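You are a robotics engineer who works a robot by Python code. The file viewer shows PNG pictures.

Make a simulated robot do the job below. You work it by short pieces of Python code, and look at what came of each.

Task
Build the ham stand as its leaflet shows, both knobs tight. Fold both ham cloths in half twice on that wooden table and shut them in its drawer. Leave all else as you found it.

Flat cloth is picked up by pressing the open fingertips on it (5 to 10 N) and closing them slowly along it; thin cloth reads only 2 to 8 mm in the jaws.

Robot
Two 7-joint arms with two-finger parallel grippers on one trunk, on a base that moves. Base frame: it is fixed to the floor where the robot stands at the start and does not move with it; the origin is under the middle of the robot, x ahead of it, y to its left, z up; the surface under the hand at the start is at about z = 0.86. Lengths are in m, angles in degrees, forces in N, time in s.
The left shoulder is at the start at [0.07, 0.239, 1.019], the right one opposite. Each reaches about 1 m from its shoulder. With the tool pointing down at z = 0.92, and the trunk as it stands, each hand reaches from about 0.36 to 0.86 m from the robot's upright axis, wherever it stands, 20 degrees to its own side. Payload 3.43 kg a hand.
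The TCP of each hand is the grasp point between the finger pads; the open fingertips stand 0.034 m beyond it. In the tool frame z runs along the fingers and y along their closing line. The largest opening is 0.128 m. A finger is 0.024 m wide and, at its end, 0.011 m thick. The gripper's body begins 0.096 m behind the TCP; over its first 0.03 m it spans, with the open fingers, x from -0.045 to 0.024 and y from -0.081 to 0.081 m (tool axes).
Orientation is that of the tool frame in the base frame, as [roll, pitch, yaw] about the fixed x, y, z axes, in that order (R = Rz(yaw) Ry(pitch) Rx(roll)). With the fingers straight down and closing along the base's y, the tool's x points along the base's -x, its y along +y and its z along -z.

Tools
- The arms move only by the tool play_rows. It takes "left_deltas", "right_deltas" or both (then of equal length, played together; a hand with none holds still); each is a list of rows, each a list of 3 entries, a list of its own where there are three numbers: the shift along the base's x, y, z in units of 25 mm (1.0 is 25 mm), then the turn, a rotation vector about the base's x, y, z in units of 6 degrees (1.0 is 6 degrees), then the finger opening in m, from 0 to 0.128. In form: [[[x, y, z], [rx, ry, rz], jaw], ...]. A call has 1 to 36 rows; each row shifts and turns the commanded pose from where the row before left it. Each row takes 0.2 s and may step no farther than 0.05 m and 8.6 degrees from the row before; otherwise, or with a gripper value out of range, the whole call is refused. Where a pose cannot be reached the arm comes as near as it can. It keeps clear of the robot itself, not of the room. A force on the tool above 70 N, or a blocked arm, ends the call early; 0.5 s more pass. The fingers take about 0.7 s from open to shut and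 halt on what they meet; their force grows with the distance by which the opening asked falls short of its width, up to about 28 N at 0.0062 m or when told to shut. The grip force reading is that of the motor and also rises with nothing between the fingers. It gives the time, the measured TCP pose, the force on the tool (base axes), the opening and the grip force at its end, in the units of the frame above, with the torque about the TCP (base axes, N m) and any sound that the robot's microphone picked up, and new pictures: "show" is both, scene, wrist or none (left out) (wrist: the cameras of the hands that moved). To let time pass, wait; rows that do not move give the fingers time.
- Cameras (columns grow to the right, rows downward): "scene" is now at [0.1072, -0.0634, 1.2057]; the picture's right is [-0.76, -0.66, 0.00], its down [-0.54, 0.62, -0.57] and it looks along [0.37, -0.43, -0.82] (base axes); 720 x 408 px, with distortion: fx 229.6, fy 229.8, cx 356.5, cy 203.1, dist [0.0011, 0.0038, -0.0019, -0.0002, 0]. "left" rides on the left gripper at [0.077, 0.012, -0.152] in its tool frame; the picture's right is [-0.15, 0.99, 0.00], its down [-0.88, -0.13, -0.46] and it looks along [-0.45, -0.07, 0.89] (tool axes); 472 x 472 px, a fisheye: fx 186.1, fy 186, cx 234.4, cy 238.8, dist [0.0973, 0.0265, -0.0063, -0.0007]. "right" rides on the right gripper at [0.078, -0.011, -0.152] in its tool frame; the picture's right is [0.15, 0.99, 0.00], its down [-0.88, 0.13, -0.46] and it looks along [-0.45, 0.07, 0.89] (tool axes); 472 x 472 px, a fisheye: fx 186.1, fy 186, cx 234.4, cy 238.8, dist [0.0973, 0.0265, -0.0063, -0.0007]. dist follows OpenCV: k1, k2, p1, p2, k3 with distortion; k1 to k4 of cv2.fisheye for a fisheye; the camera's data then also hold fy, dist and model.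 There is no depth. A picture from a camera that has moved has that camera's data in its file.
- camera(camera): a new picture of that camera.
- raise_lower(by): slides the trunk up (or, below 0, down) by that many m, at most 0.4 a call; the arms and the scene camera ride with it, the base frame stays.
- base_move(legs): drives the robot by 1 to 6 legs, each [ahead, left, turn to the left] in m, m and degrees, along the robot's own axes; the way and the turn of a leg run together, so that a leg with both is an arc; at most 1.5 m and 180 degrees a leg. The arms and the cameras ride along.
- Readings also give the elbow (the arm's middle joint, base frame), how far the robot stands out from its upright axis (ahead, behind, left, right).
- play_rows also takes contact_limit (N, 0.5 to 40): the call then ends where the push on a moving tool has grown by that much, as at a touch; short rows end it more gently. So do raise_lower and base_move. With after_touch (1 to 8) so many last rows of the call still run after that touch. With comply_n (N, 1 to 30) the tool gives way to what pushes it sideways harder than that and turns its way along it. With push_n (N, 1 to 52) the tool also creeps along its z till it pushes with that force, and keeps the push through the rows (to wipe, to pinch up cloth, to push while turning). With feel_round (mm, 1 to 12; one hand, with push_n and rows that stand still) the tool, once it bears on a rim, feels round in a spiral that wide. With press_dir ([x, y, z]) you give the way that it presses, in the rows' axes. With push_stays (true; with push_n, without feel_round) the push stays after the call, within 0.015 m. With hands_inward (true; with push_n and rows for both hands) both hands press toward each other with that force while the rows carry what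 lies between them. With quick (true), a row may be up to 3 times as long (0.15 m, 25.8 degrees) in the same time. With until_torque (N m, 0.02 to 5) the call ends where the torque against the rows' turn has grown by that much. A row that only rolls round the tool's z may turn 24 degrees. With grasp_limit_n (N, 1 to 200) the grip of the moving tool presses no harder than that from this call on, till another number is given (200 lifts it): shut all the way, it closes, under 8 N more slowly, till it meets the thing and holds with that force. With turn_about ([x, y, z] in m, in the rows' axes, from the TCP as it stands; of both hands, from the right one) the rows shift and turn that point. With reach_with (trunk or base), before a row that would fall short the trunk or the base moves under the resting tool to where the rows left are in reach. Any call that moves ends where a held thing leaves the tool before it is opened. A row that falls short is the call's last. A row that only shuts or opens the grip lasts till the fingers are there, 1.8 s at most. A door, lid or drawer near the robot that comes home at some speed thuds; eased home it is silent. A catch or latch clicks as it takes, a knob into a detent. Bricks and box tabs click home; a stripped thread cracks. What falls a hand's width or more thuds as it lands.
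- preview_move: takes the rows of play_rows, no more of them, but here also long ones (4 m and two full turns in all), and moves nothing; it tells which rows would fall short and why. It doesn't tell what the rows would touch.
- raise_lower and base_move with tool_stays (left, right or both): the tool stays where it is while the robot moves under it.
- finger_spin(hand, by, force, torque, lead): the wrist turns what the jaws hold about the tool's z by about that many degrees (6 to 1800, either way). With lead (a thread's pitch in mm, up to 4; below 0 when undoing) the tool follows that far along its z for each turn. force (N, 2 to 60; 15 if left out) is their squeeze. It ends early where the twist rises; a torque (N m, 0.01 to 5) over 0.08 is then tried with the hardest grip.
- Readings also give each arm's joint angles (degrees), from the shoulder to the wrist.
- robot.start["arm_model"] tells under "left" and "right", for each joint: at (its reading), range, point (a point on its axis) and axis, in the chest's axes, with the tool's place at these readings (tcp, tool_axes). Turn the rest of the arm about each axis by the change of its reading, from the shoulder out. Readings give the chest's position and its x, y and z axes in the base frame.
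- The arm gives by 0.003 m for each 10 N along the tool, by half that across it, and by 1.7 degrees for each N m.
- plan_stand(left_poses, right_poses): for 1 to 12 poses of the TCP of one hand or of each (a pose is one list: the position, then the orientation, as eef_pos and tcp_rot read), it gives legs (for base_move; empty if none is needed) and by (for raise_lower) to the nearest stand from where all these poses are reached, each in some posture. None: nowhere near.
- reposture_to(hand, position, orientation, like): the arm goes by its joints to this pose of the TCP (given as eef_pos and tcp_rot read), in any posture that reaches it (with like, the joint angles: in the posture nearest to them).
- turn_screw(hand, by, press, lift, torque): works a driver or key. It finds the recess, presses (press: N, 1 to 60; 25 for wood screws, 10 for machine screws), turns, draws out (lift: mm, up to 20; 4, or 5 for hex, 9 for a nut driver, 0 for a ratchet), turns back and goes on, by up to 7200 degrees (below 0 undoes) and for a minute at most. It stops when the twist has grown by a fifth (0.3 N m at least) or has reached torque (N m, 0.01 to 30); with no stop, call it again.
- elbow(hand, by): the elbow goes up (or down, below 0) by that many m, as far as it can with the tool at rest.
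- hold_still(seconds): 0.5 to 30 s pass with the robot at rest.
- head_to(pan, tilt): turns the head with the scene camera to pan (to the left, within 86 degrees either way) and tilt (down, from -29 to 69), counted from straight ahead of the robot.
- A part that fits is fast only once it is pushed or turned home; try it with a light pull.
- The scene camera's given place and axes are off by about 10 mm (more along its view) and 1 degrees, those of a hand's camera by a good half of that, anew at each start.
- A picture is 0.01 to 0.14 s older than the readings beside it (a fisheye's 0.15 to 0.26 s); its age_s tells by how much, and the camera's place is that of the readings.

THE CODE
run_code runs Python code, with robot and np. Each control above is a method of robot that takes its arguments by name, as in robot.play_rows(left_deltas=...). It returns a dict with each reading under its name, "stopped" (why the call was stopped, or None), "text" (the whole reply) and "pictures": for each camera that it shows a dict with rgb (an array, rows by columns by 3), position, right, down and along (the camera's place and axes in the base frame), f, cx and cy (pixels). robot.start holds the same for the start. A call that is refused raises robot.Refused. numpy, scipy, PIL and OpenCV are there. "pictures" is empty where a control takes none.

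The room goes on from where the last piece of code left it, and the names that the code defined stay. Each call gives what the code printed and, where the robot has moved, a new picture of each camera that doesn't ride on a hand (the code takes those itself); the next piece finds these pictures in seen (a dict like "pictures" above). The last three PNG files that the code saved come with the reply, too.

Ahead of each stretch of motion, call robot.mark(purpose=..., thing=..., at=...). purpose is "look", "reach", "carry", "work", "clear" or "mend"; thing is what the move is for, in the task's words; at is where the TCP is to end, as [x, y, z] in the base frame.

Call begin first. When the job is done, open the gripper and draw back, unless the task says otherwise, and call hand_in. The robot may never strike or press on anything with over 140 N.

Request:
begin()

```text
The code runs in /workdir/runs/start0.
time: 0.0
left_eef_pos: [0.689, -0.0498, 0.997]
left_tcp_rot: [179.9, -0.1, -179.9]
left_force: [0.0, 0.0, 0.0]
left_moment: [0.0, 0.0, 0.0]
left_finger_gap: 0.128
left_finger_force: 0.0
left_joint angles: [112.8, -0.3, -97.7, 54.0, 112.9, -97.1, 54.3]
left_elbow: [0.467, 0.205, 1.181]
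right_eef_pos: [0.3905, -0.4693, 0.9723]
right_tcp_rot: [179.9, 0.0, -180.0]
right_force: [0.0, 0.0, 0.0]
right_moment: [0.0, 0.0, 0.0]
right_finger_gap: 0.128
right_finger_force: 0.0
right_joint angles: [156.3, 80.1, -129.3, 122.2, 112.5, -106.7, 41.8]
right_elbow: [0.129, -0.657, 1.101]
trunk travel left (down, up): [-0.499, 0.441]
robot x, y, heading: [0.0023, 0.0007, -0.3]
stands out: [0.74, 0.3, 0.3, 0.74]
chest position: [0.0037, -0.0022, 1.0189]
chest axes: [[1.0, 0.0, -0.0036], [0.0, 1.0, 0.0022], [0.0036, -0.0022, 1.0]]
head pan, tilt: [-49.0, 55.2]
at 0 s; pictures: scene
```

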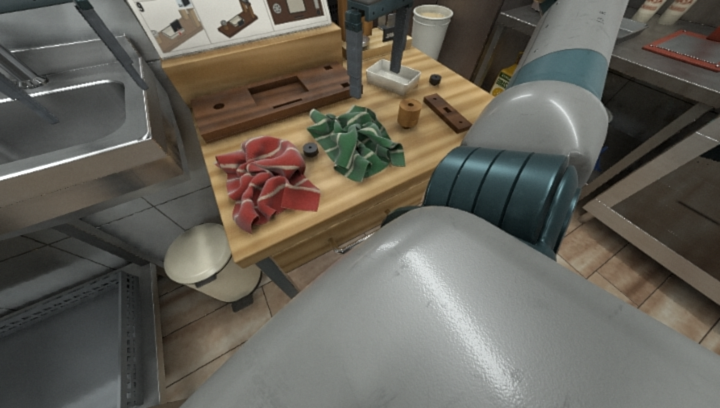

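```python
from PIL import Image
import cv2, json
print(robot.start.keys())
print(robot.start['arm_model'])
pics={}
for c in ['scene','left','right']:
    r=robot.camera(camera=c)
    p=r['pictures'][c]; pics[c]=p
    print(c,{k:v for k,v in p.items() if k!='rgb'})
    im=Image.fromarray(p['rgb']); im.resize((im.width*2,im.height*2),Image.LANCZOS).save(f'{c}.png')
```

```text
dict_keys(['stopped', 'text', 'time', 'left_eef_pos', 'left_tcp_rot', 'left_force', 'left_moment', 'left_finger_gap', 'left_finger_force', 'left_joint angles', 'left_elbow', 'right_eef_pos', 'right_tcp_rot', 'right_force', 'right_moment', 'right_finger_gap', 'right_finger_force', 'right_joint angles', 'right_elbow', 'trunk travel left (down, up)', 'robot x, y, heading', 'stands out', 'chest position', 'chest axes', 'head pan, tilt', 'pictures', 'arm_model'])
{'left': {'at': [112.78, -0.31, -97.72, 54.04, 112.93, -97.11, 54.32], 'range': [[-66.0, 170.0], [-23.0, 147.0], [-147.0, 147.0], [2.0, 144.0], [-164.0, 164.0], [-115.0, 115.0], [-172.0, 172.0]], 'point': [[0.0663, 0.1655, 0.0002], [0.0663, 0.2417, 0.0001], [0.1847, 0.2411, 0.0503], [0.4623, 0.2074, 0.1634], [0.5481, 0.1396, 0.19], [0.6806, -0.0447, 0.2196], [0.6809, -0.0448, 0.1646]], 'axis': [[0.0, -1.0, 0.0022], [-0.3906, 0.002, 0.9206], [-0.9206, 0.0045, -0.3906], [0.3877, 0.1324, -0.9122], [-0.5791, 0.8049, -0.1293], [-0.8116, -0.5843, -0.0025], [-0.0053, 0.003, 1.0]], 'slides': [False, False, False, False, False, False, False], 'tcp': [0.6819, -0.0454, -0.0164], 'tool_axes': [[-1.0, -0.0012, -0.0053], [-0.0012, 1.0, -0.003], [0.0053, -0.003, -1.0]]}, 'right': {'at': [156.26, 80.06, -129.31, 122.24, 112.54, -106.72, 41.8], 'range': [[-66.0, 170.0], [-23.0, 147.0], [-147.0, 147.0], [2.0, 144.0], [-164.0, 164.0], [-115.0, 115.0], [-172.0, 172.0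]], 'point': [[0.0663, -0.161, 0.001], [0.0663, -0.2372, 0.0011], [0.0752, -0.3637, 0.0217], [0.1248, -0.6546, 0.0844], [0.2188, -0.6106, 0.128], [0.3817, -0.4643, 0.1946], [0.3821, -0.4645, 0.1396]], 'axis': [[0.0, -1.0, 0.0022], [0.9168, -0.0009, -0.3992], [0.0689, -0.9846, 0.1605], [-0.4602, 0.1113, 0.8808], [0.7119, 0.6391, 0.2912], [0.6664, -0.7456, 0.0072], [0.0075, -0.003, -1.0]], 'slides': [False, False, False, False, False, False, False], 'tcp': [0.3835, -0.465, -0.0414], 'tool_axes': [[-1.0, 0.0001, -0.0075], [0.0002, 1.0, -0.003], [0.0075, -0.003, -1.0]]}}
scene {'position': array([ 0.1072, -0.0634,  1.2057]), 'right': array([-0.755 , -0.6558,  0.0013]), 'down': array([-0.5405,  0.6212, -0.5675]), 'along': array([ 0.3714, -0.4291, -0.8234]), 'f': 229.6, 'cx': 356.5, 'cy': 203.1, 'fy': 229.8, 'dist': array([ 0.0011,  0.0038, -0.0019, -0.0002,  0.    ]), 'model': 'radial', 'age_s': 0.041}
left {'position': array([ 0.6119, -0.039 ,  1.1485]), 'right': array([0.1444, 0.9895, 0.0012]), 'down': array([ 0.8821, -0.1293,  0.453 ]), 'along': array([ 0.4483, -0.0644, -0.8916]), 'f': 186.1, 'cx': 234.4, 'cy': 238.8, 'fy': 186.0, 'dist': array([ 0.0973,  0.0265, -0.0063, -0.0007]), 'model': 'fisheye', 'age_s': 0.182}
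right {'position': array([ 0.3116, -0.482 ,  1.1244]), 'right': array([-0.1472,  0.9891,  0.0016]), 'down': array([0.8808, 0.1303, 0.4553]), 'along': array([ 0.4501,  0.0683, -0.8904]), 'f': 186.1, 'cx': 234.4, 'cy': 238.8, 'fy': 186.0, 'dist': array([ 0.0973,  0.0265, -0.0063, -0.0007]), 'model': 'fisheye', 'age_s': 0.195}
at 0 s; pictures: scene.png, left.png, right.png
```

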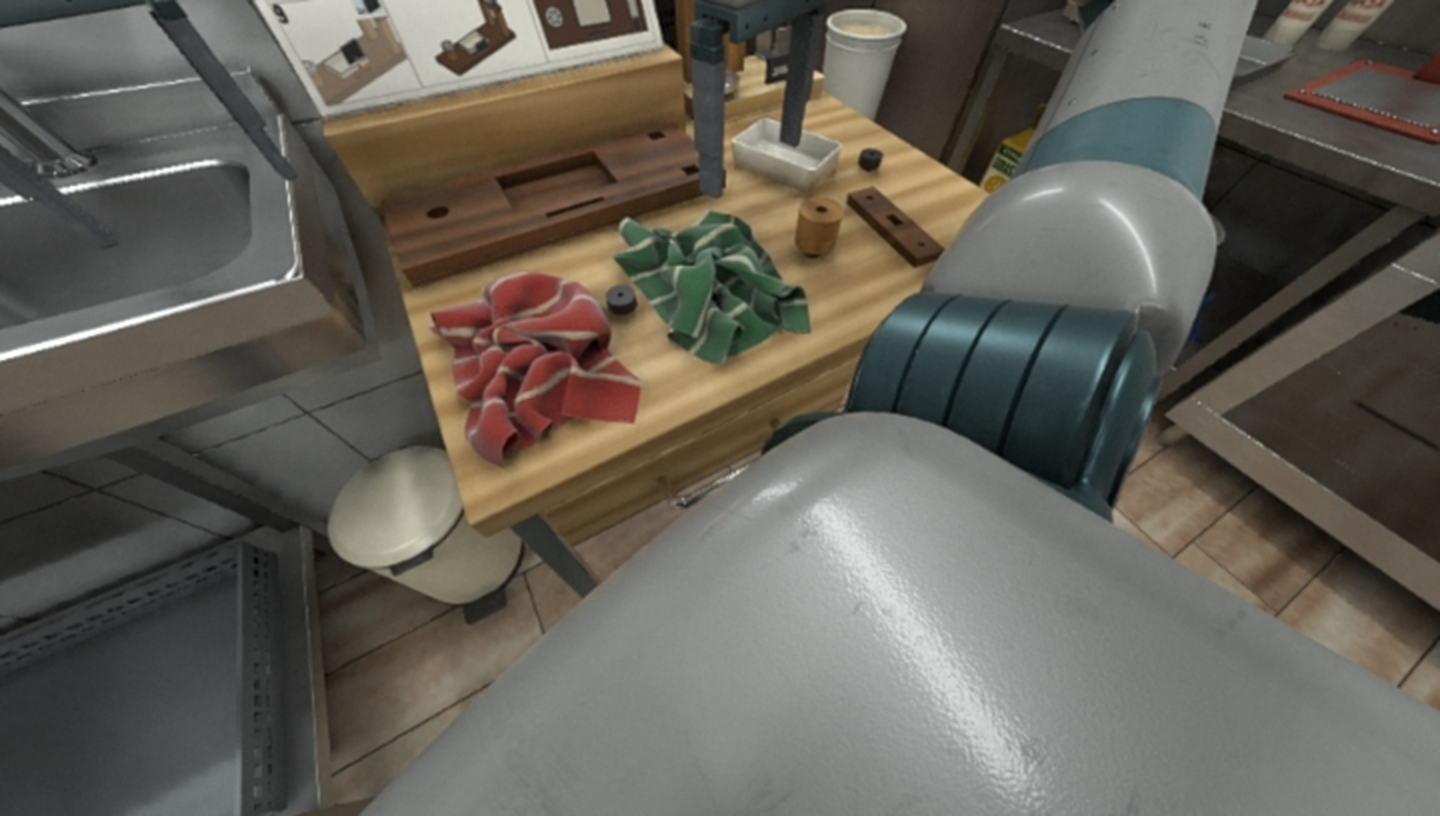

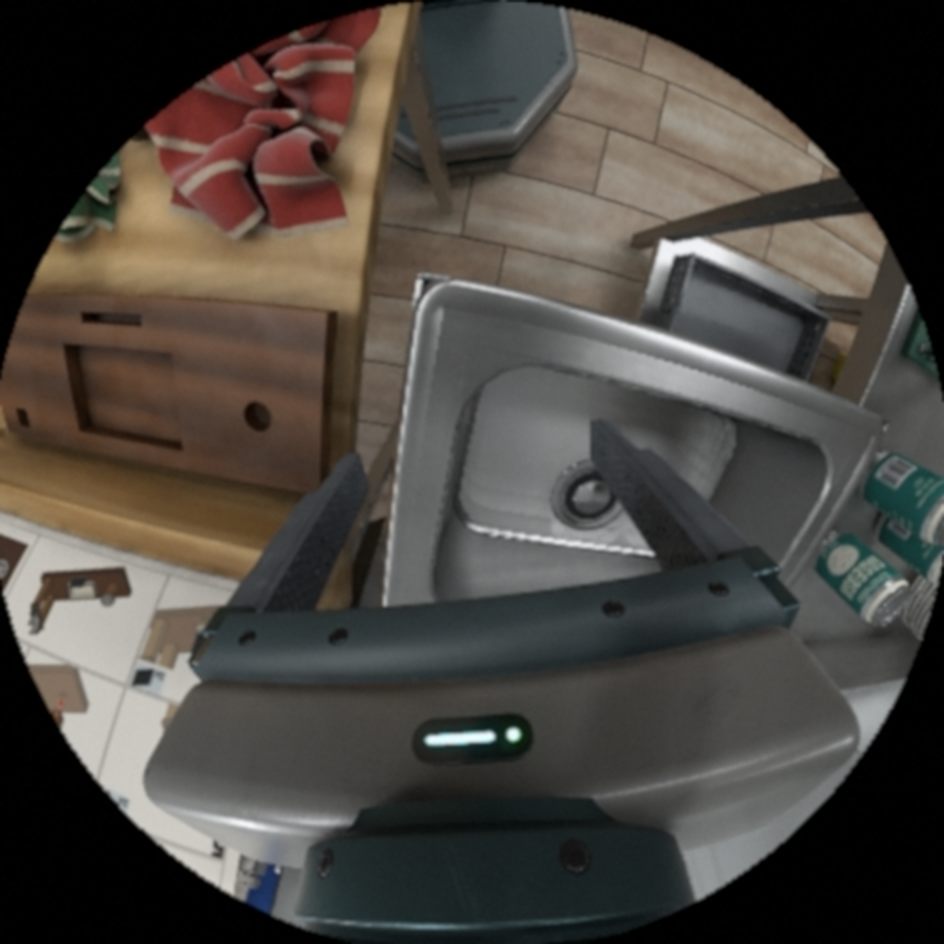

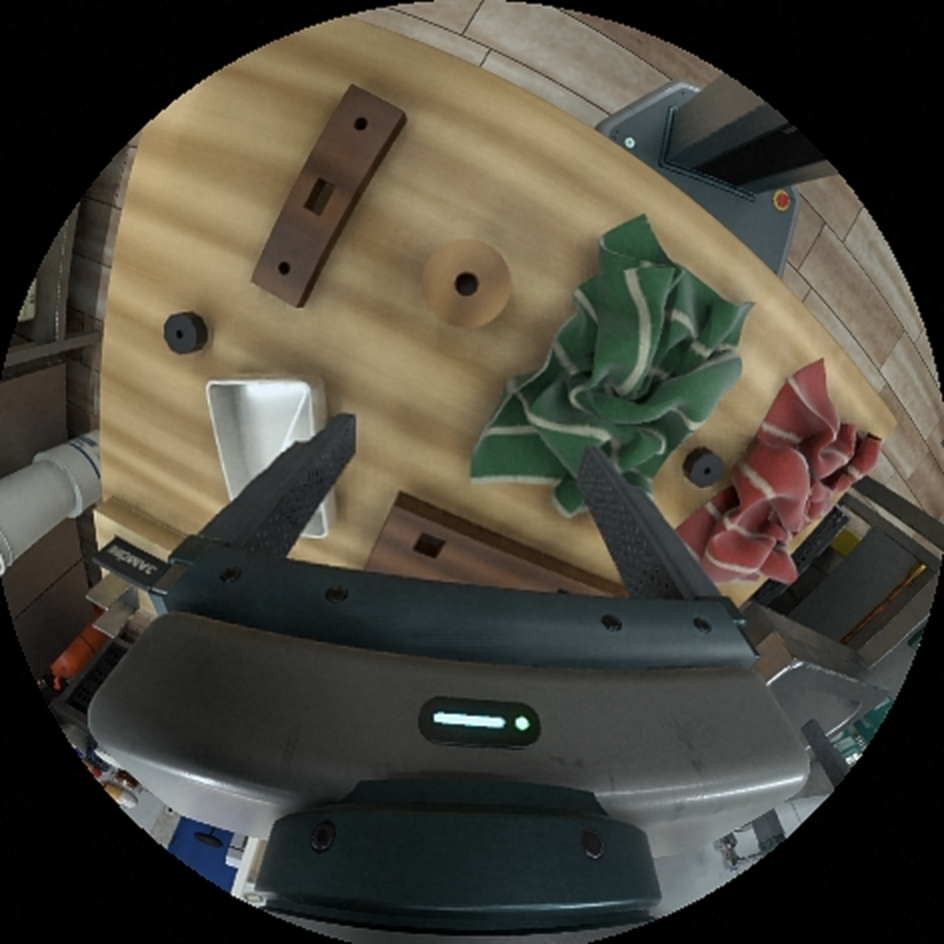

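```python
from scipy.spatial.transform import Rotation as Rot
def ray(p,uv):
    uv=np.array(uv,float).reshape(-1,1,2)
    K=np.array([[p['f'],0,p['cx']],[0,p.get('fy',p['f']),p['cy']],[0,0,1]])
    if p['model']=='fisheye':
        d=np.array(p['dist'],float)
        x=(uv[:,0,0]-p['cx'])/p['f']; y=(uv[:,0,1]-p['cy'])/p['fy']
        rd=np.hypot(x,y); th=rd.copy()
        for _ in range(30):
            f=th*(1+d[0]*th**2+d[1]*th**4+d[2]*th**6+d[3]*th**8)-rd
            df=1+3*d[0]*th**2+5*d[1]*th**4+7*d[2]*th**6+9*d[3]*th**8
            th=th-f/df
        s=np.sin(th)/np.maximum(rd,1e-9)
        v=np.c_[x*s,y*s,np.cos(th)]
    else:
        n=cv2.undistortPoints(uv,K,np.array(p['dist'],float)).reshape(-1,2)
        v=np.c_[n,np.ones(len(n))]
    M=np.array([p['right'],p['down'],p['along']])
    w=v@M
    return w/np.linalg.norm(w,axis=1,keepdims=True)
def onz(p,uv,z):
    w=ray(p,uv); t=(z-p['position'][2])/w[:,2]
    o=p['position']+w*t[:,None]
    return o if len(o)>1 else o[0]
def proj(p,P):
    P=np.array(P,float).reshape(-1,3)
    M=np.array([p['right'],p['down'],p['along']])
    v=(P-p['position'])@M.T
    d=np.array(p['dist'],float)
    if p['model']=='fisheye':
        r=np.hypot(v[:,0],v[:,1]); th=np.arctan2(r,v[:,2])
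        rd=th*(1+d[0]*th**2+d[1]*th**4+d[2]*th**6+d[3]*th**8)
        rd=np.where(th>1.6,9,rd)
        x=v[:,0]/np.maximum(r,1e-9)*rd; y=v[:,1]/np.maximum(r,1e-9)*rd
    else:
        zz=np.where(v[:,2]>1e-3,v[:,2],1e-3)
        a=v[:,0]/zz; b=v[:,1]/zz; r2=a*a+b*b
        k=1+d[0]*r2+d[1]*r2**2+d[4]*r2**3
        x=a*k+2*d[2]*a*b+d[3]*(r2+2*a*a); y=b*k+d[2]*(r2+2*b*b)+2*d[3]*a*b
    return np.c_[p['cx']+p['f']*x,p['cy']+p['fy']*y]
def tri(obs):
    A=np.zeros((3,3));b=np.zeros(3);L=[]
    for p,uv in obs:
        w=ray(p,uv)[0]; Q=np.eye(3)-np.outer(w,w); A+=Q; b+=Q@p['position']; L.append((Q,p['position']))
    X=np.linalg.solve(A,b)
    return X,[round(float(np.linalg.norm(Q@(X-c))),4) for Q,c in L]
def save(p,name,s=2,box=None):
    im=Image.fromarray(p['rgb'])
    if box: im=im.crop(box)
    im.resize((int(im.width*s),int(im.height*s)),Image.BICUBIC).save(name)
np.set_printoptions(precision=4,suppress=True,linewidth=150)
p0=pics
S,L,Rr=p0['scene'],p0['left'],p0['right']
print('knob1',tri([(S,(621/2,295/2)),(Rr,(706/2,467/2))]))
print('knob2',tri([(S,(871/2,155/2)),(Rr,(180/2,333/2))]))
print('cyl',tri([(S,(820/2,209/2)),(Rr,(466/2,283/2))]))
print('hole',tri([(S,(437/2,212/2)),(L,(258/2,415/2))]))
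print('table corner',tri([(S,(470/2,523/2)),(Rr,(896/2,425/2))]))
for uv in [(470,523),(410,290),(990,195),(825,92),(880,335)]:
    print(uv,onz(S,(uv[0]/2,uv[1]/2),0.83))
robot.mark(purpose='look',thing='leaflet',at=[0.3905,-0.4693,0.9723])
r=robot.head_to(pan=-38,tilt=22)
ps1=r['pictures']['scene']; save(ps1,'scene.png')
```

```text
knob1 (array([ 0.4041, -0.2734,  0.8833]), [0.0076, 0.0076])
knob2 (array([ 0.3517, -0.6714,  0.8929]), [0.0044, 0.0044])
cyl (array([ 0.3103, -0.4811,  0.922 ]), [0.0066, 0.0066])
hole (array([ 0.6652, -0.217 ,  0.8913]), [0.0054, 0.0054])
table corner (array([ 0.3229, -0.0384,  0.8676]), [0.0047, 0.0047])
(470, 523) [ 0.3528 -0.0339  0.83  ]
(410, 290) [ 0.6605 -0.1481  0.83  ]
(990, 195) [ 0.2168 -0.8019  0.83  ]
(825, 92) [ 0.5844 -0.9319  0.83  ]
(880, 335) [ 0.1994 -0.4535  0.83  ]
at 1 s; pictures: scene, scene.png
```

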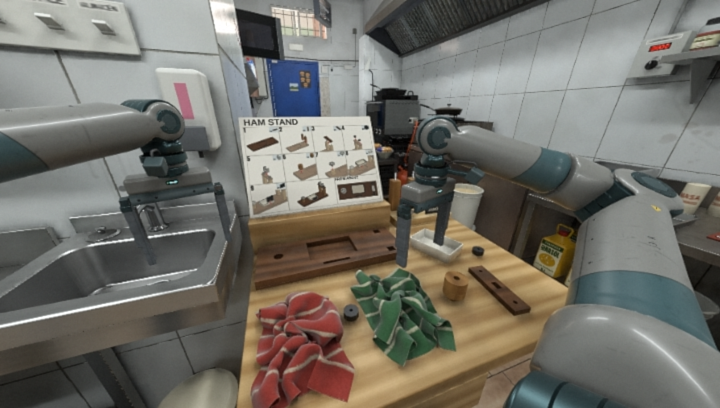

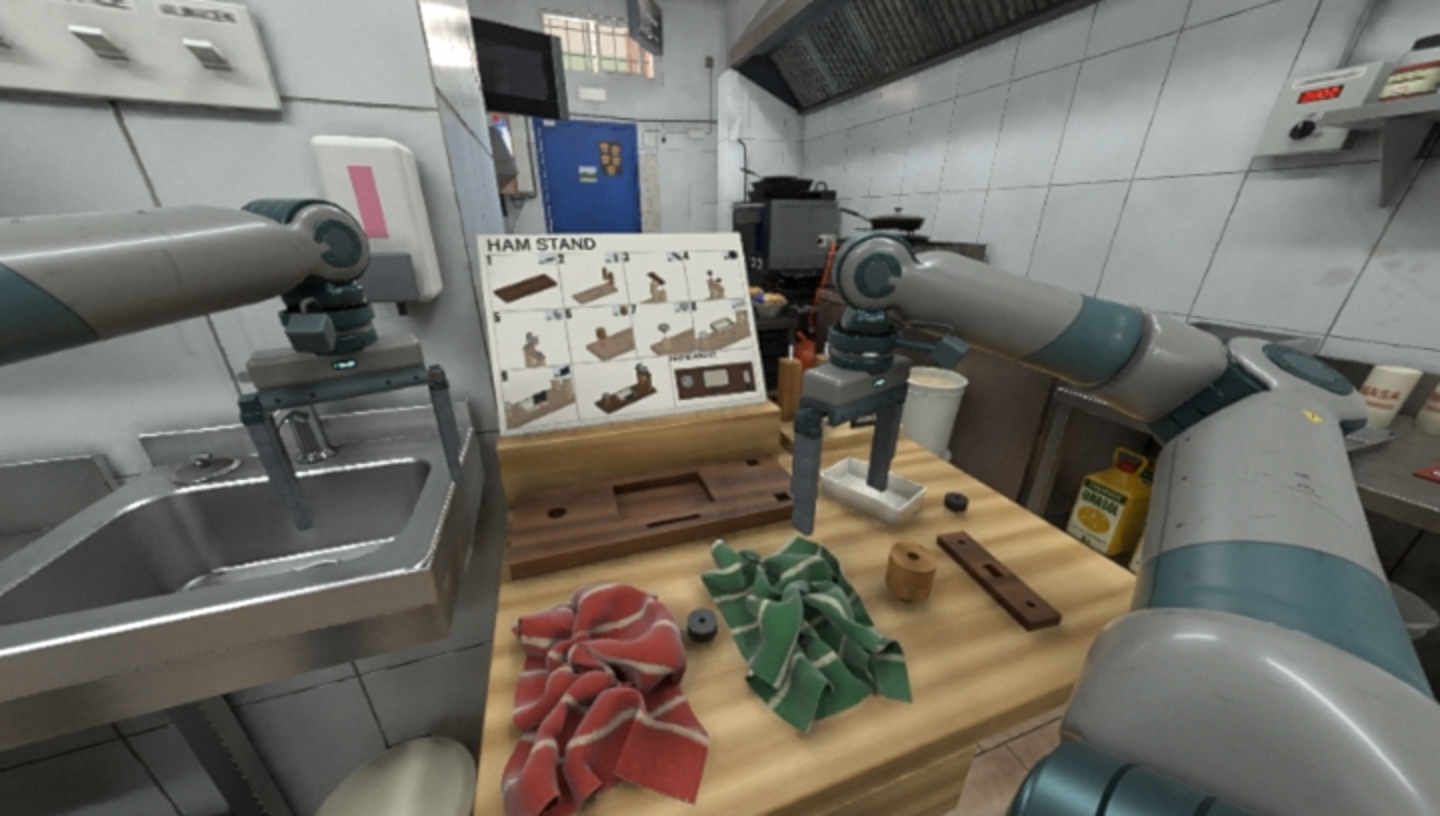

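```python
def avg(cam,n=6):
    ims=[]
    for i in range(n):
        p=robot.camera(camera=cam)['pictures'][cam]; ims.append(p['rgb'].astype(float))
    p=dict(p); p['rgb']=np.clip(np.mean(ims,0),0,255).astype(np.uint8); return p
ps1=avg('scene')
save(ps1,'a.png',7,(230,105,420,230))
def ortho(p,z,xr,yr,res=0.001,name=None,grid=0.05):
    # picture: up=+x, left=+y
    xs=np.arange(xr[1],xr[0],-res); ys=np.arange(yr[1],yr[0],-res)
    X,Y=np.meshgrid(xs,ys,indexing='ij')
    uv=proj(p,np.c_[X.ravel(),Y.ravel(),np.full(X.size,z)]).astype(np.float32)
    im=cv2.remap(p['rgb'],uv[:,0].reshape(X.shape),uv[:,1].reshape(X.shape),cv2.INTER_CUBIC)
    im=np.ascontiguousarray(im)
    if grid:
        ov=im.copy()
        for g in np.arange(np.ceil(xr[0]/grid)*grid,xr[1],grid):
            i=int(round((xr[1]-g)/res)); cv2.line(ov,(0,i),(im.shape[1],i),(0,255,255),1); cv2.putText(im,f'{g:.2f}',(2,i-2),0,0.4,(255,255,0),1);cv2.putText(ov,f'{g:.2f}',(2,i-2),0,0.4,(255,255,0),1)
        for g in np.arange(np.ceil(yr[0]/grid)*grid,yr[1],grid):
            j=int(round((yr[1]-g)/res)); cv2.line(ov,(j,0),(j,im.shape[0]),(0,255,255),1); cv2.putText(im,f'{g:.2f}',(j+2,12),0,0.4,(255,255,0),1);cv2.putText(ov,f'{g:.2f}',(j+2,12),0,0.4,(255,255,0),1)
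        im=cv2.addWeighted(im,0.7,ov,0.3,0)
    if name: Image.fromarray(im).save(name)
    return im
ortho(ps1,0.86,(0.0,0.9),(-1.1,0.1),name='b.png',grid=0.1)
ortho(Rr,0.86,(0.0,0.9),(-1.1,0.1),name='c.png',grid=0.1);
```

```text
at 1 s; pictures: a.png, b.png, c.png
```

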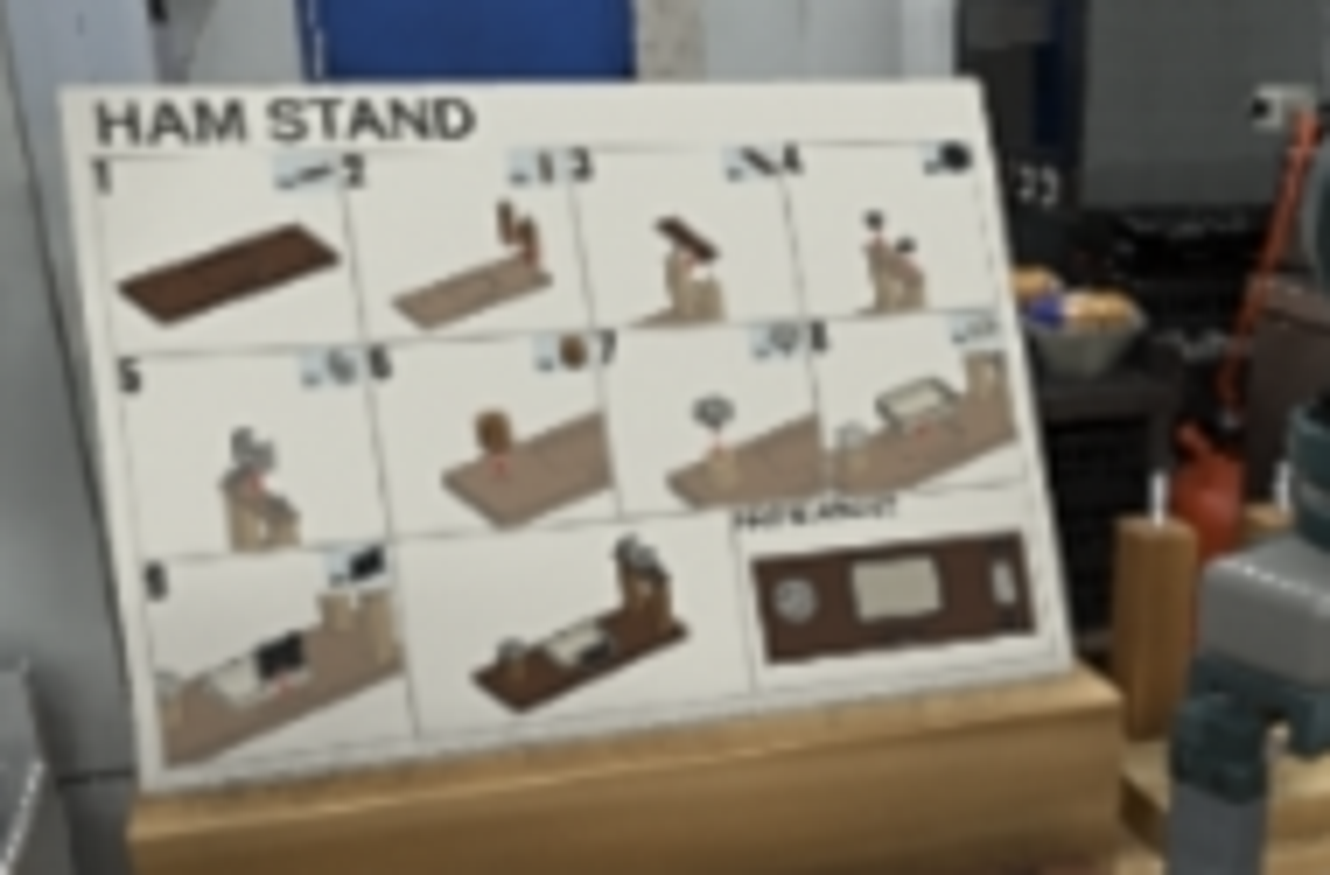

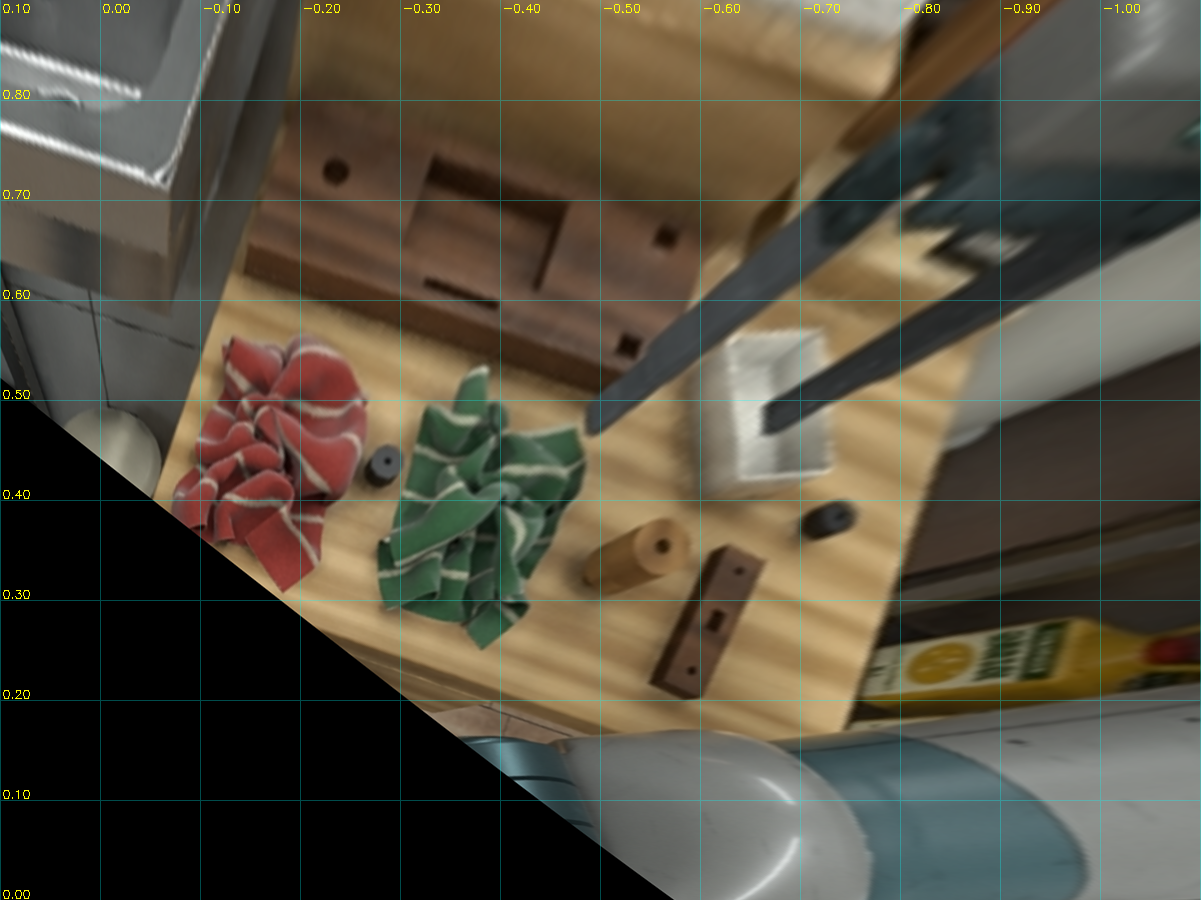

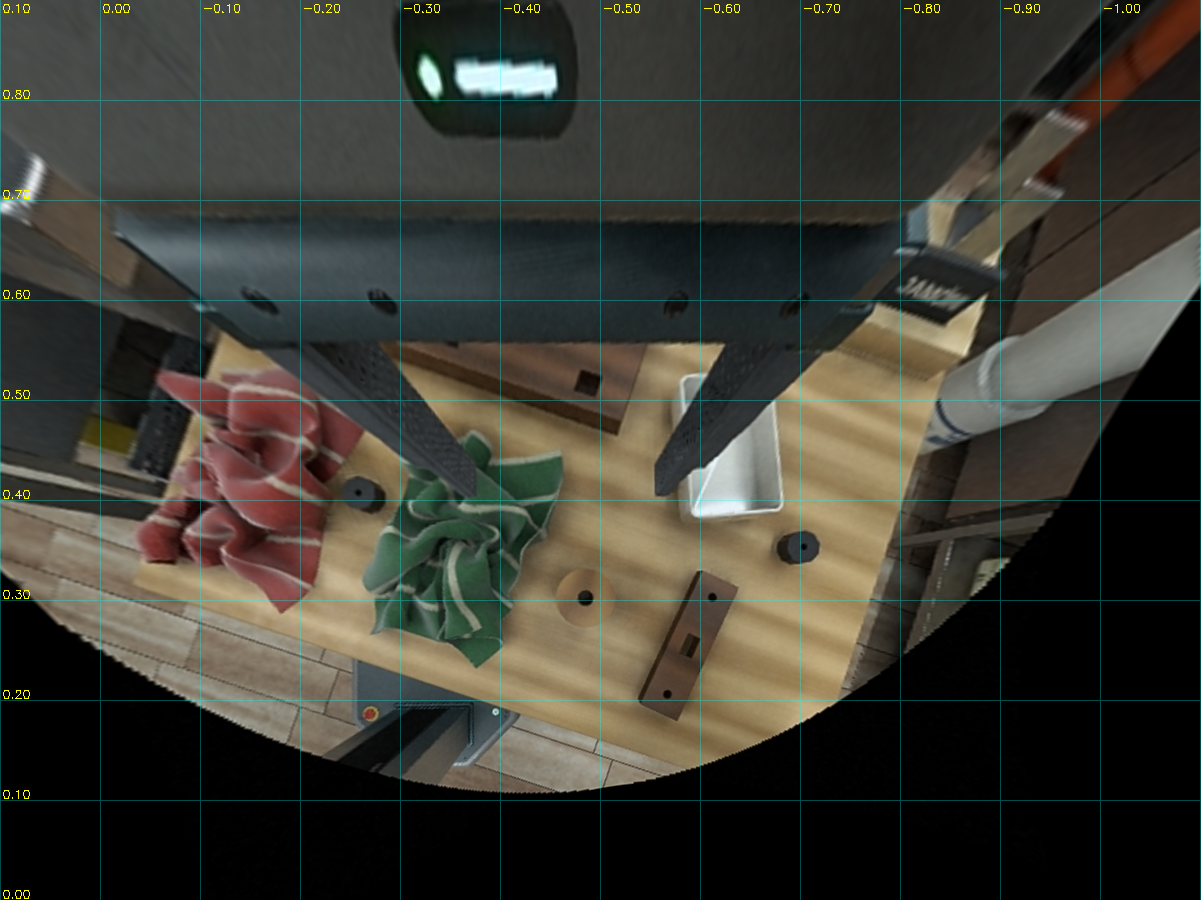

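```python
a=onz(Rr,[(896/2,425/2),(780/2,277/2),(600/2,130/2),(360/2,17/2)],0.86);print(a)
d=a[-1]-a[0];print(np.degrees(np.arctan2(d[1],d[0]))+90)
a=onz(Rr,[(140/2,130/2),(97/2,500/2)],0.86);print(a);d=a[-1]-a[0];print(np.degrees(np.arctan2(d[1],d[0])))
a=onz(L,[(415/2,10/2),(362/2,310/2)],0.86);print(a);d=a[-1]-a[0];print(np.degrees(np.arctan2(d[1],d[0])))
a=onz(L,[(335/2,312/2),(20/2,295/2)],0.885);print(a);d=a[-1]-a[0];print(np.degrees(np.arctan2(d[1],d[0]))+90)
a=onz(S,[(470/2,523/2),(880/2,335/2)],0.86);print(a);d=a[-1]-a[0];print(np.degrees(np.arctan2(d[1],d[0]))+90)
print('steel table',onz(S,[(1165/2,437/2),(1440/2,640/2)],0.0),onz(S,[(1168/2,412/2),(1440/2,610/2)],0.15))
print('leaflet ll',tri([(ps1,(230+135/7,105+795/7)),(S,(328/2,115/2))]))
print('leaflet lr',tri([(ps1,(230+1073/7,105+668/7)),(S,(662/2,45/2))]))
print('block fl',tri([(L,(350/2,600/2)),(S,(325/2,130/2))]))
print(ps1['position'])
ortho(S,0.0,(-1.0,1.2),(-1.6,0.8),res=0.0025,name='b.png',grid=0.2);
ortho(L,0.0,(-1.0,1.2),(-1.2,1.2),res=0.0025,name='c.png',grid=0.2);
```

```text
[[ 0.3194 -0.0311  0.86  ]
 [ 0.2411 -0.2529  0.86  ]
 [ 0.1865 -0.4156  0.86  ]
 [ 0.1326 -0.5775  0.86  ]]
-18.867830928754245
[[ 0.2007 -0.7384  0.86  ]
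 [ 0.5304 -0.8524  0.86  ]]
-19.076169572352388
[[ 0.3976 -0.0445  0.86  ]
 [ 0.6063 -0.1185  0.86  ]]
-19.542972518793235
[[ 0.6041 -0.1308  0.885 ]
 [ 0.4987 -0.4382  0.885 ]]
-18.934635527833706
[[ 0.3332 -0.0362  0.86  ]
 [ 0.1921 -0.4224  0.86  ]]
-20.071753640448307
steel table [[-0.4614 -1.5051  0.    ]
 [-1.0531 -1.2959  0.    ]] [[-0.3778 -1.4205  0.15  ]
 [-0.9101 -1.2185  0.15  ]]
leaflet ll (array([ 0.8161, -0.2015,  0.9589]), [0.0066, 0.0066])
leaflet lr (array([ 0.7006, -0.6332,  0.9482]), [0.0001, 0.0001])
block fl (array([ 0.8275, -0.1861,  0.9325]), [0.015, 0.015])
[ 0.1387 -0.0685  1.2613]
at 1 s; pictures: b.png, c.png
```

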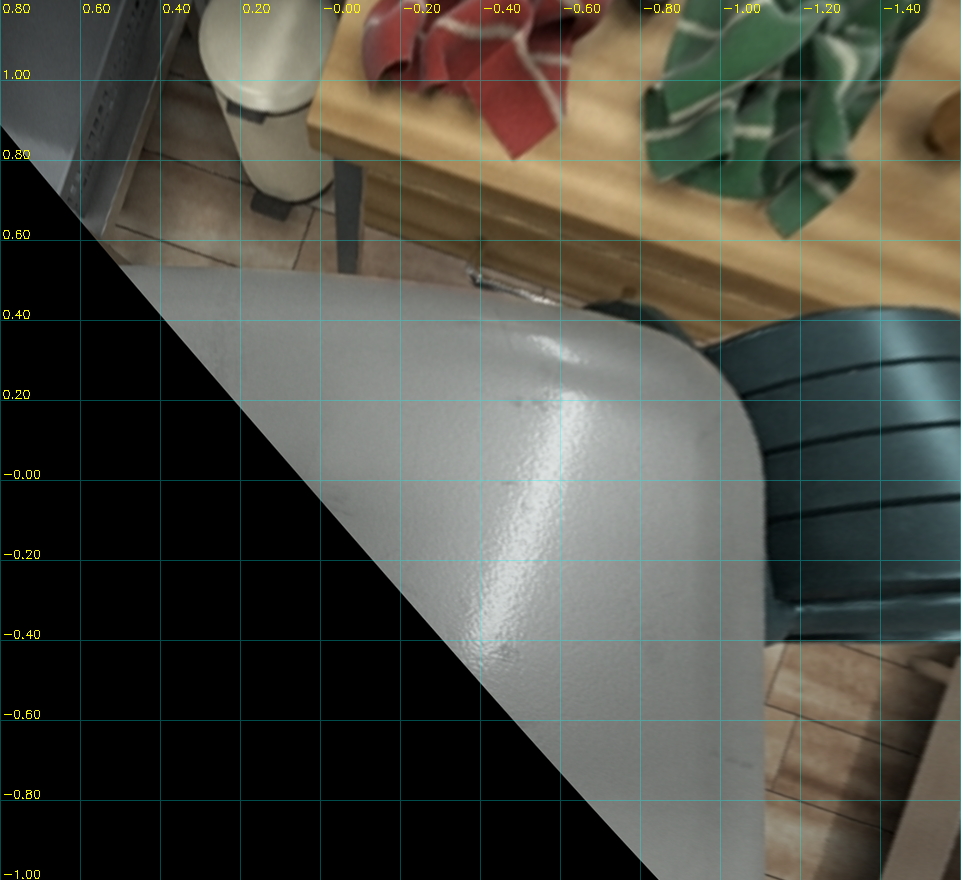

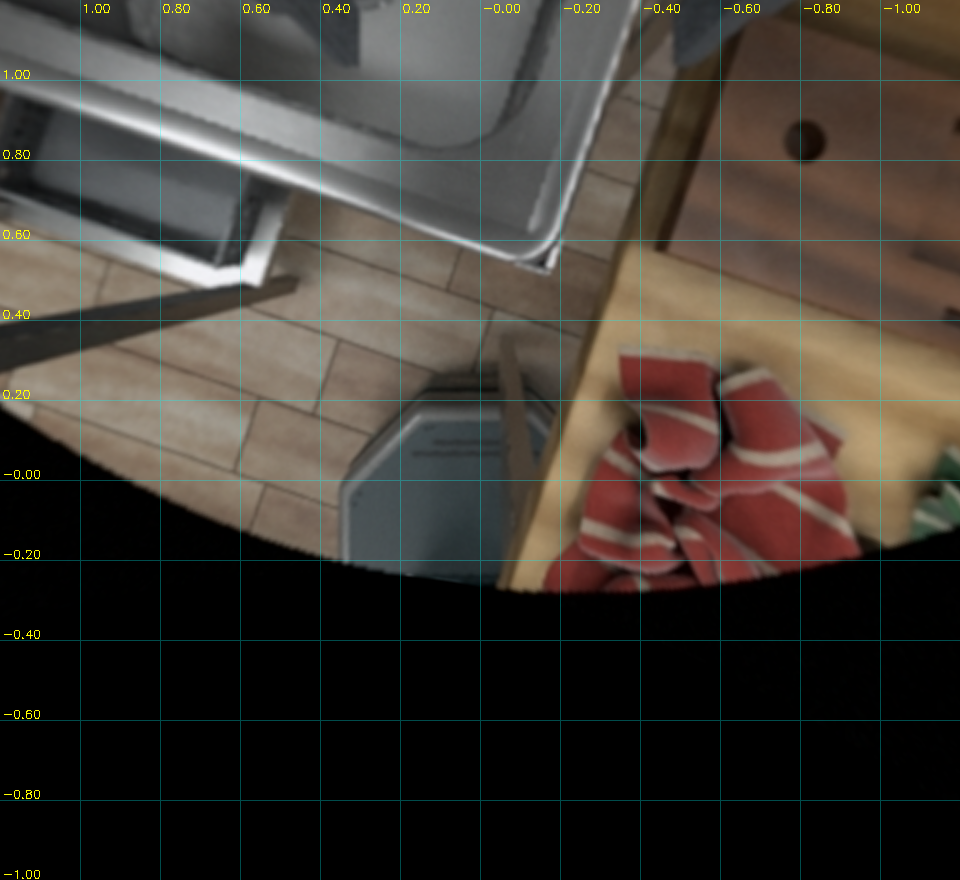

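```python
TH=np.radians(-19.0); O=np.array([0.32,-0.032,0.0])
RT=Rot.from_euler('z',TH).as_matrix()
def B(p): return np.array(p,float)@RT.T+O      # table -> base
def T(p): return (np.array(p,float)-O)@RT      # base -> table
def tcam(p):
    q=dict(p); q['position']=T(p['position'])
    for k in ['right','down','along']: q[k]=np.array(p[k])@RT
    return q
st=dict(robot.start)
def upd(r):
    for k,v in r.items():
        if k not in('pictures','text'): st[k]=v
    return r
def leg_to(u,v,head=-19.0):
    x,y,h=st['robot x, y, heading']; g=B([u,v,0])[:2]
    hr=np.radians(h); d=np.array([[np.cos(hr),np.sin(hr)],[-np.sin(hr),np.cos(hr)]])@(g-[x,y])
    th=np.radians(head-h)
    if abs(th)>1e-3:
        V=np.array([[np.sin(th),-(1-np.cos(th))],[1-np.cos(th),np.sin(th)]])/th
        d=np.linalg.solve(V,d)
    return [float(d[0]),float(d[1]),float(head-h)]
robot.mark(purpose='reach',thing='ham stand parts on the table',at=[0.1,-0.82,1.15])
upd(robot.raise_lower(by=0.18))
lg=leg_to(-0.31,-0.38);print(lg)
r=upd(robot.base_move(legs=[lg]))
r=upd(robot.head_to(pan=0,tilt=42))
print(r['text'])
ps2=tcam(avg('scene',4)); save(ps2,'a.png',2)
pl=tcam(avg('left',2)); save(pl,'b.png',2)
pr=tcam(avg('right',2)); save(pr,'c.png',2)
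```

```text
[-0.049149918490594045, -0.30492038815967676, -18.7]
time: 8.2
left_eef_pos: [0.5375, -0.5616, 1.1767]
left_tcp_rot: [179.9, -0.2, 161.2]
left_force: [0.0, 0.1, 0.1]
left_moment: [-0.01, 0.0, 0.01]
left_finger_gap: 0.128
left_finger_force: 0.1
left_joint angles: [112.9, -0.3, -97.9, 54.2, 113.1, -97.1, 54.4]
left_elbow: [0.409, -0.248, 1.361]
right_eef_pos: [0.12, -0.862, 1.1523]
right_tcp_rot: [179.9, 0.0, 161.2]
right_force: [0.1, -0.2, 0.0]
right_moment: [0.03, 0.02, 0.01]
right_finger_gap: 0.128
right_finger_force: 0.1
right_joint angles: [156.3, 80.1, -129.2, 122.3, 112.6, -106.8, 41.8]
right_elbow: [-0.189, -0.955, 1.281]
trunk travel left (down, up): [-0.679, 0.261]
robot x, y, heading: [-0.0958, -0.2866, -18.9]
stands out: [0.74, 0.3, 0.3, 0.74]
chest position: [-0.0948, -0.2952, 1.1989]
chest axes: [[0.9465, -0.3228, -0.0036], [0.3228, 0.9465, 0.0022], [0.0027, -0.0032, 1.0]]
head pan, tilt: [0.0, 41.9]
at 8 s; pictures: scene, a.png, b.png, c.png
```

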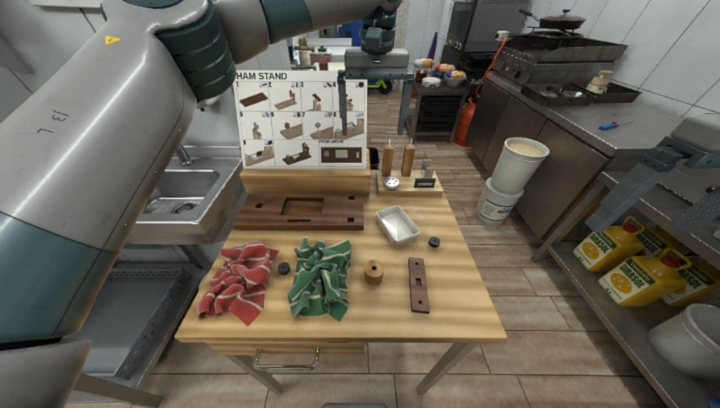

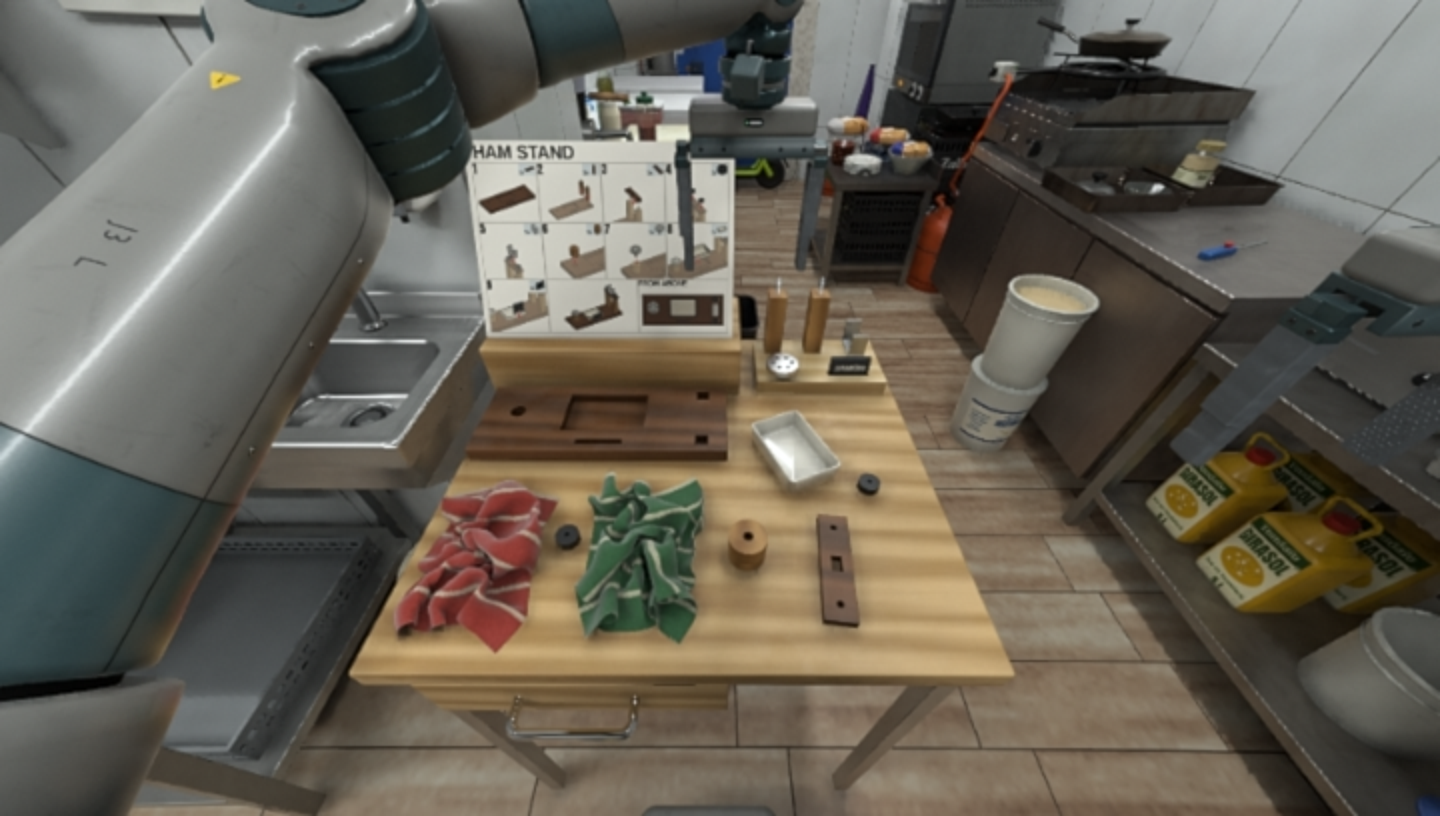

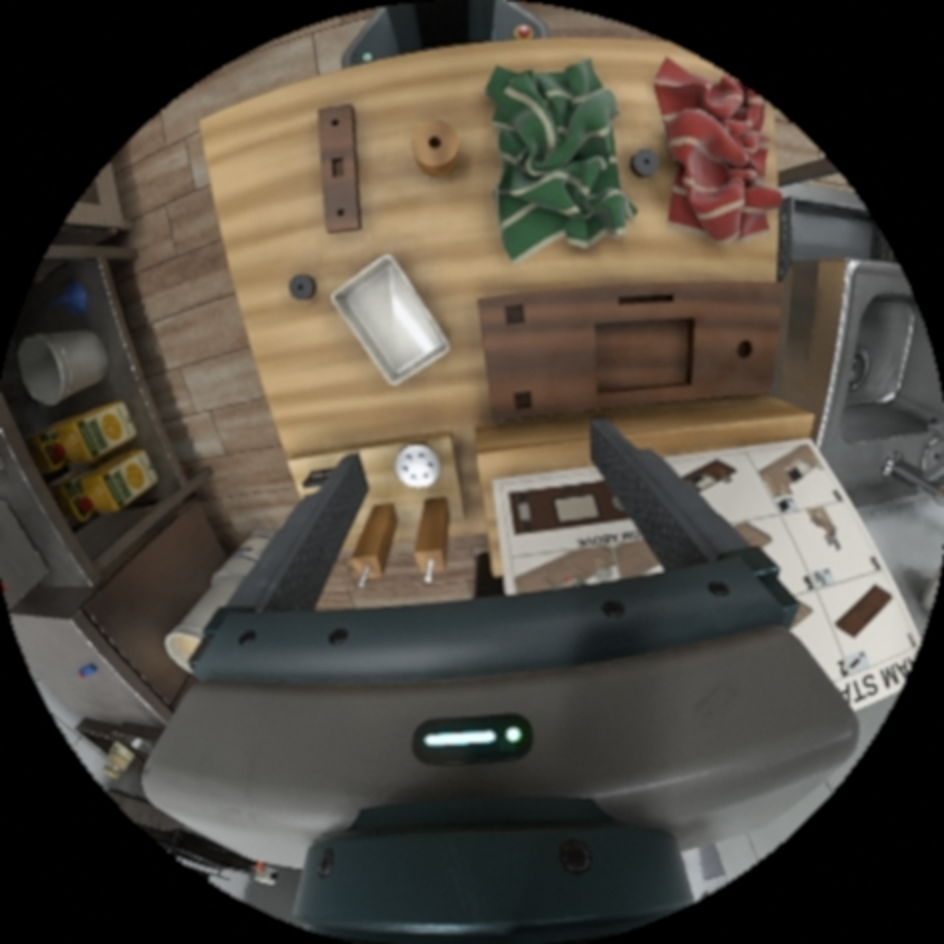

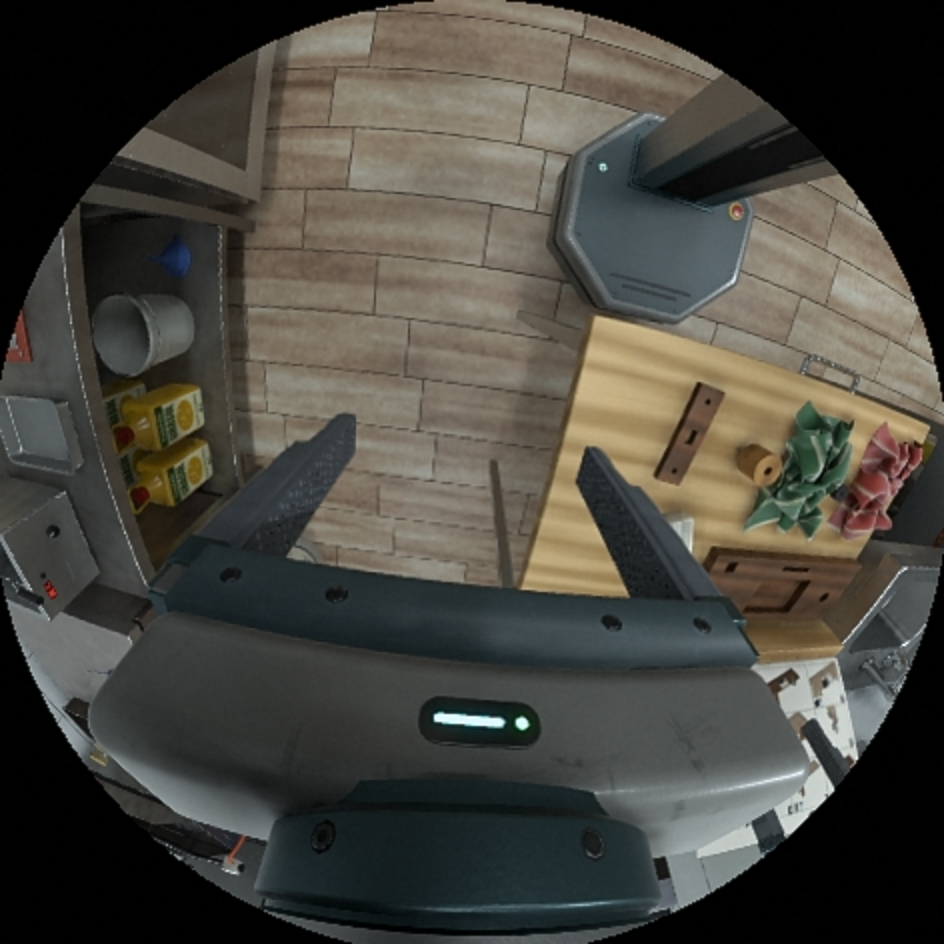

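```python
save(ps2,'a.png',10,(340,125,460,255))
ortho(pl,0.885,(-0.05,0.65),(-0.8,0.1),res=0.0007,name='b.png',grid=0.05)
ortho(ps2,0.885,(-0.05,0.65),(-0.8,0.1),res=0.0007,name='c.png',grid=0.05);
print(pl['position'],ps2['position'])
```

```text
[ 0.3013 -0.4195  1.3284] [-0.1608 -0.3839  1.4061]
at 8 s; pictures: a.png, b.png, c.png
```

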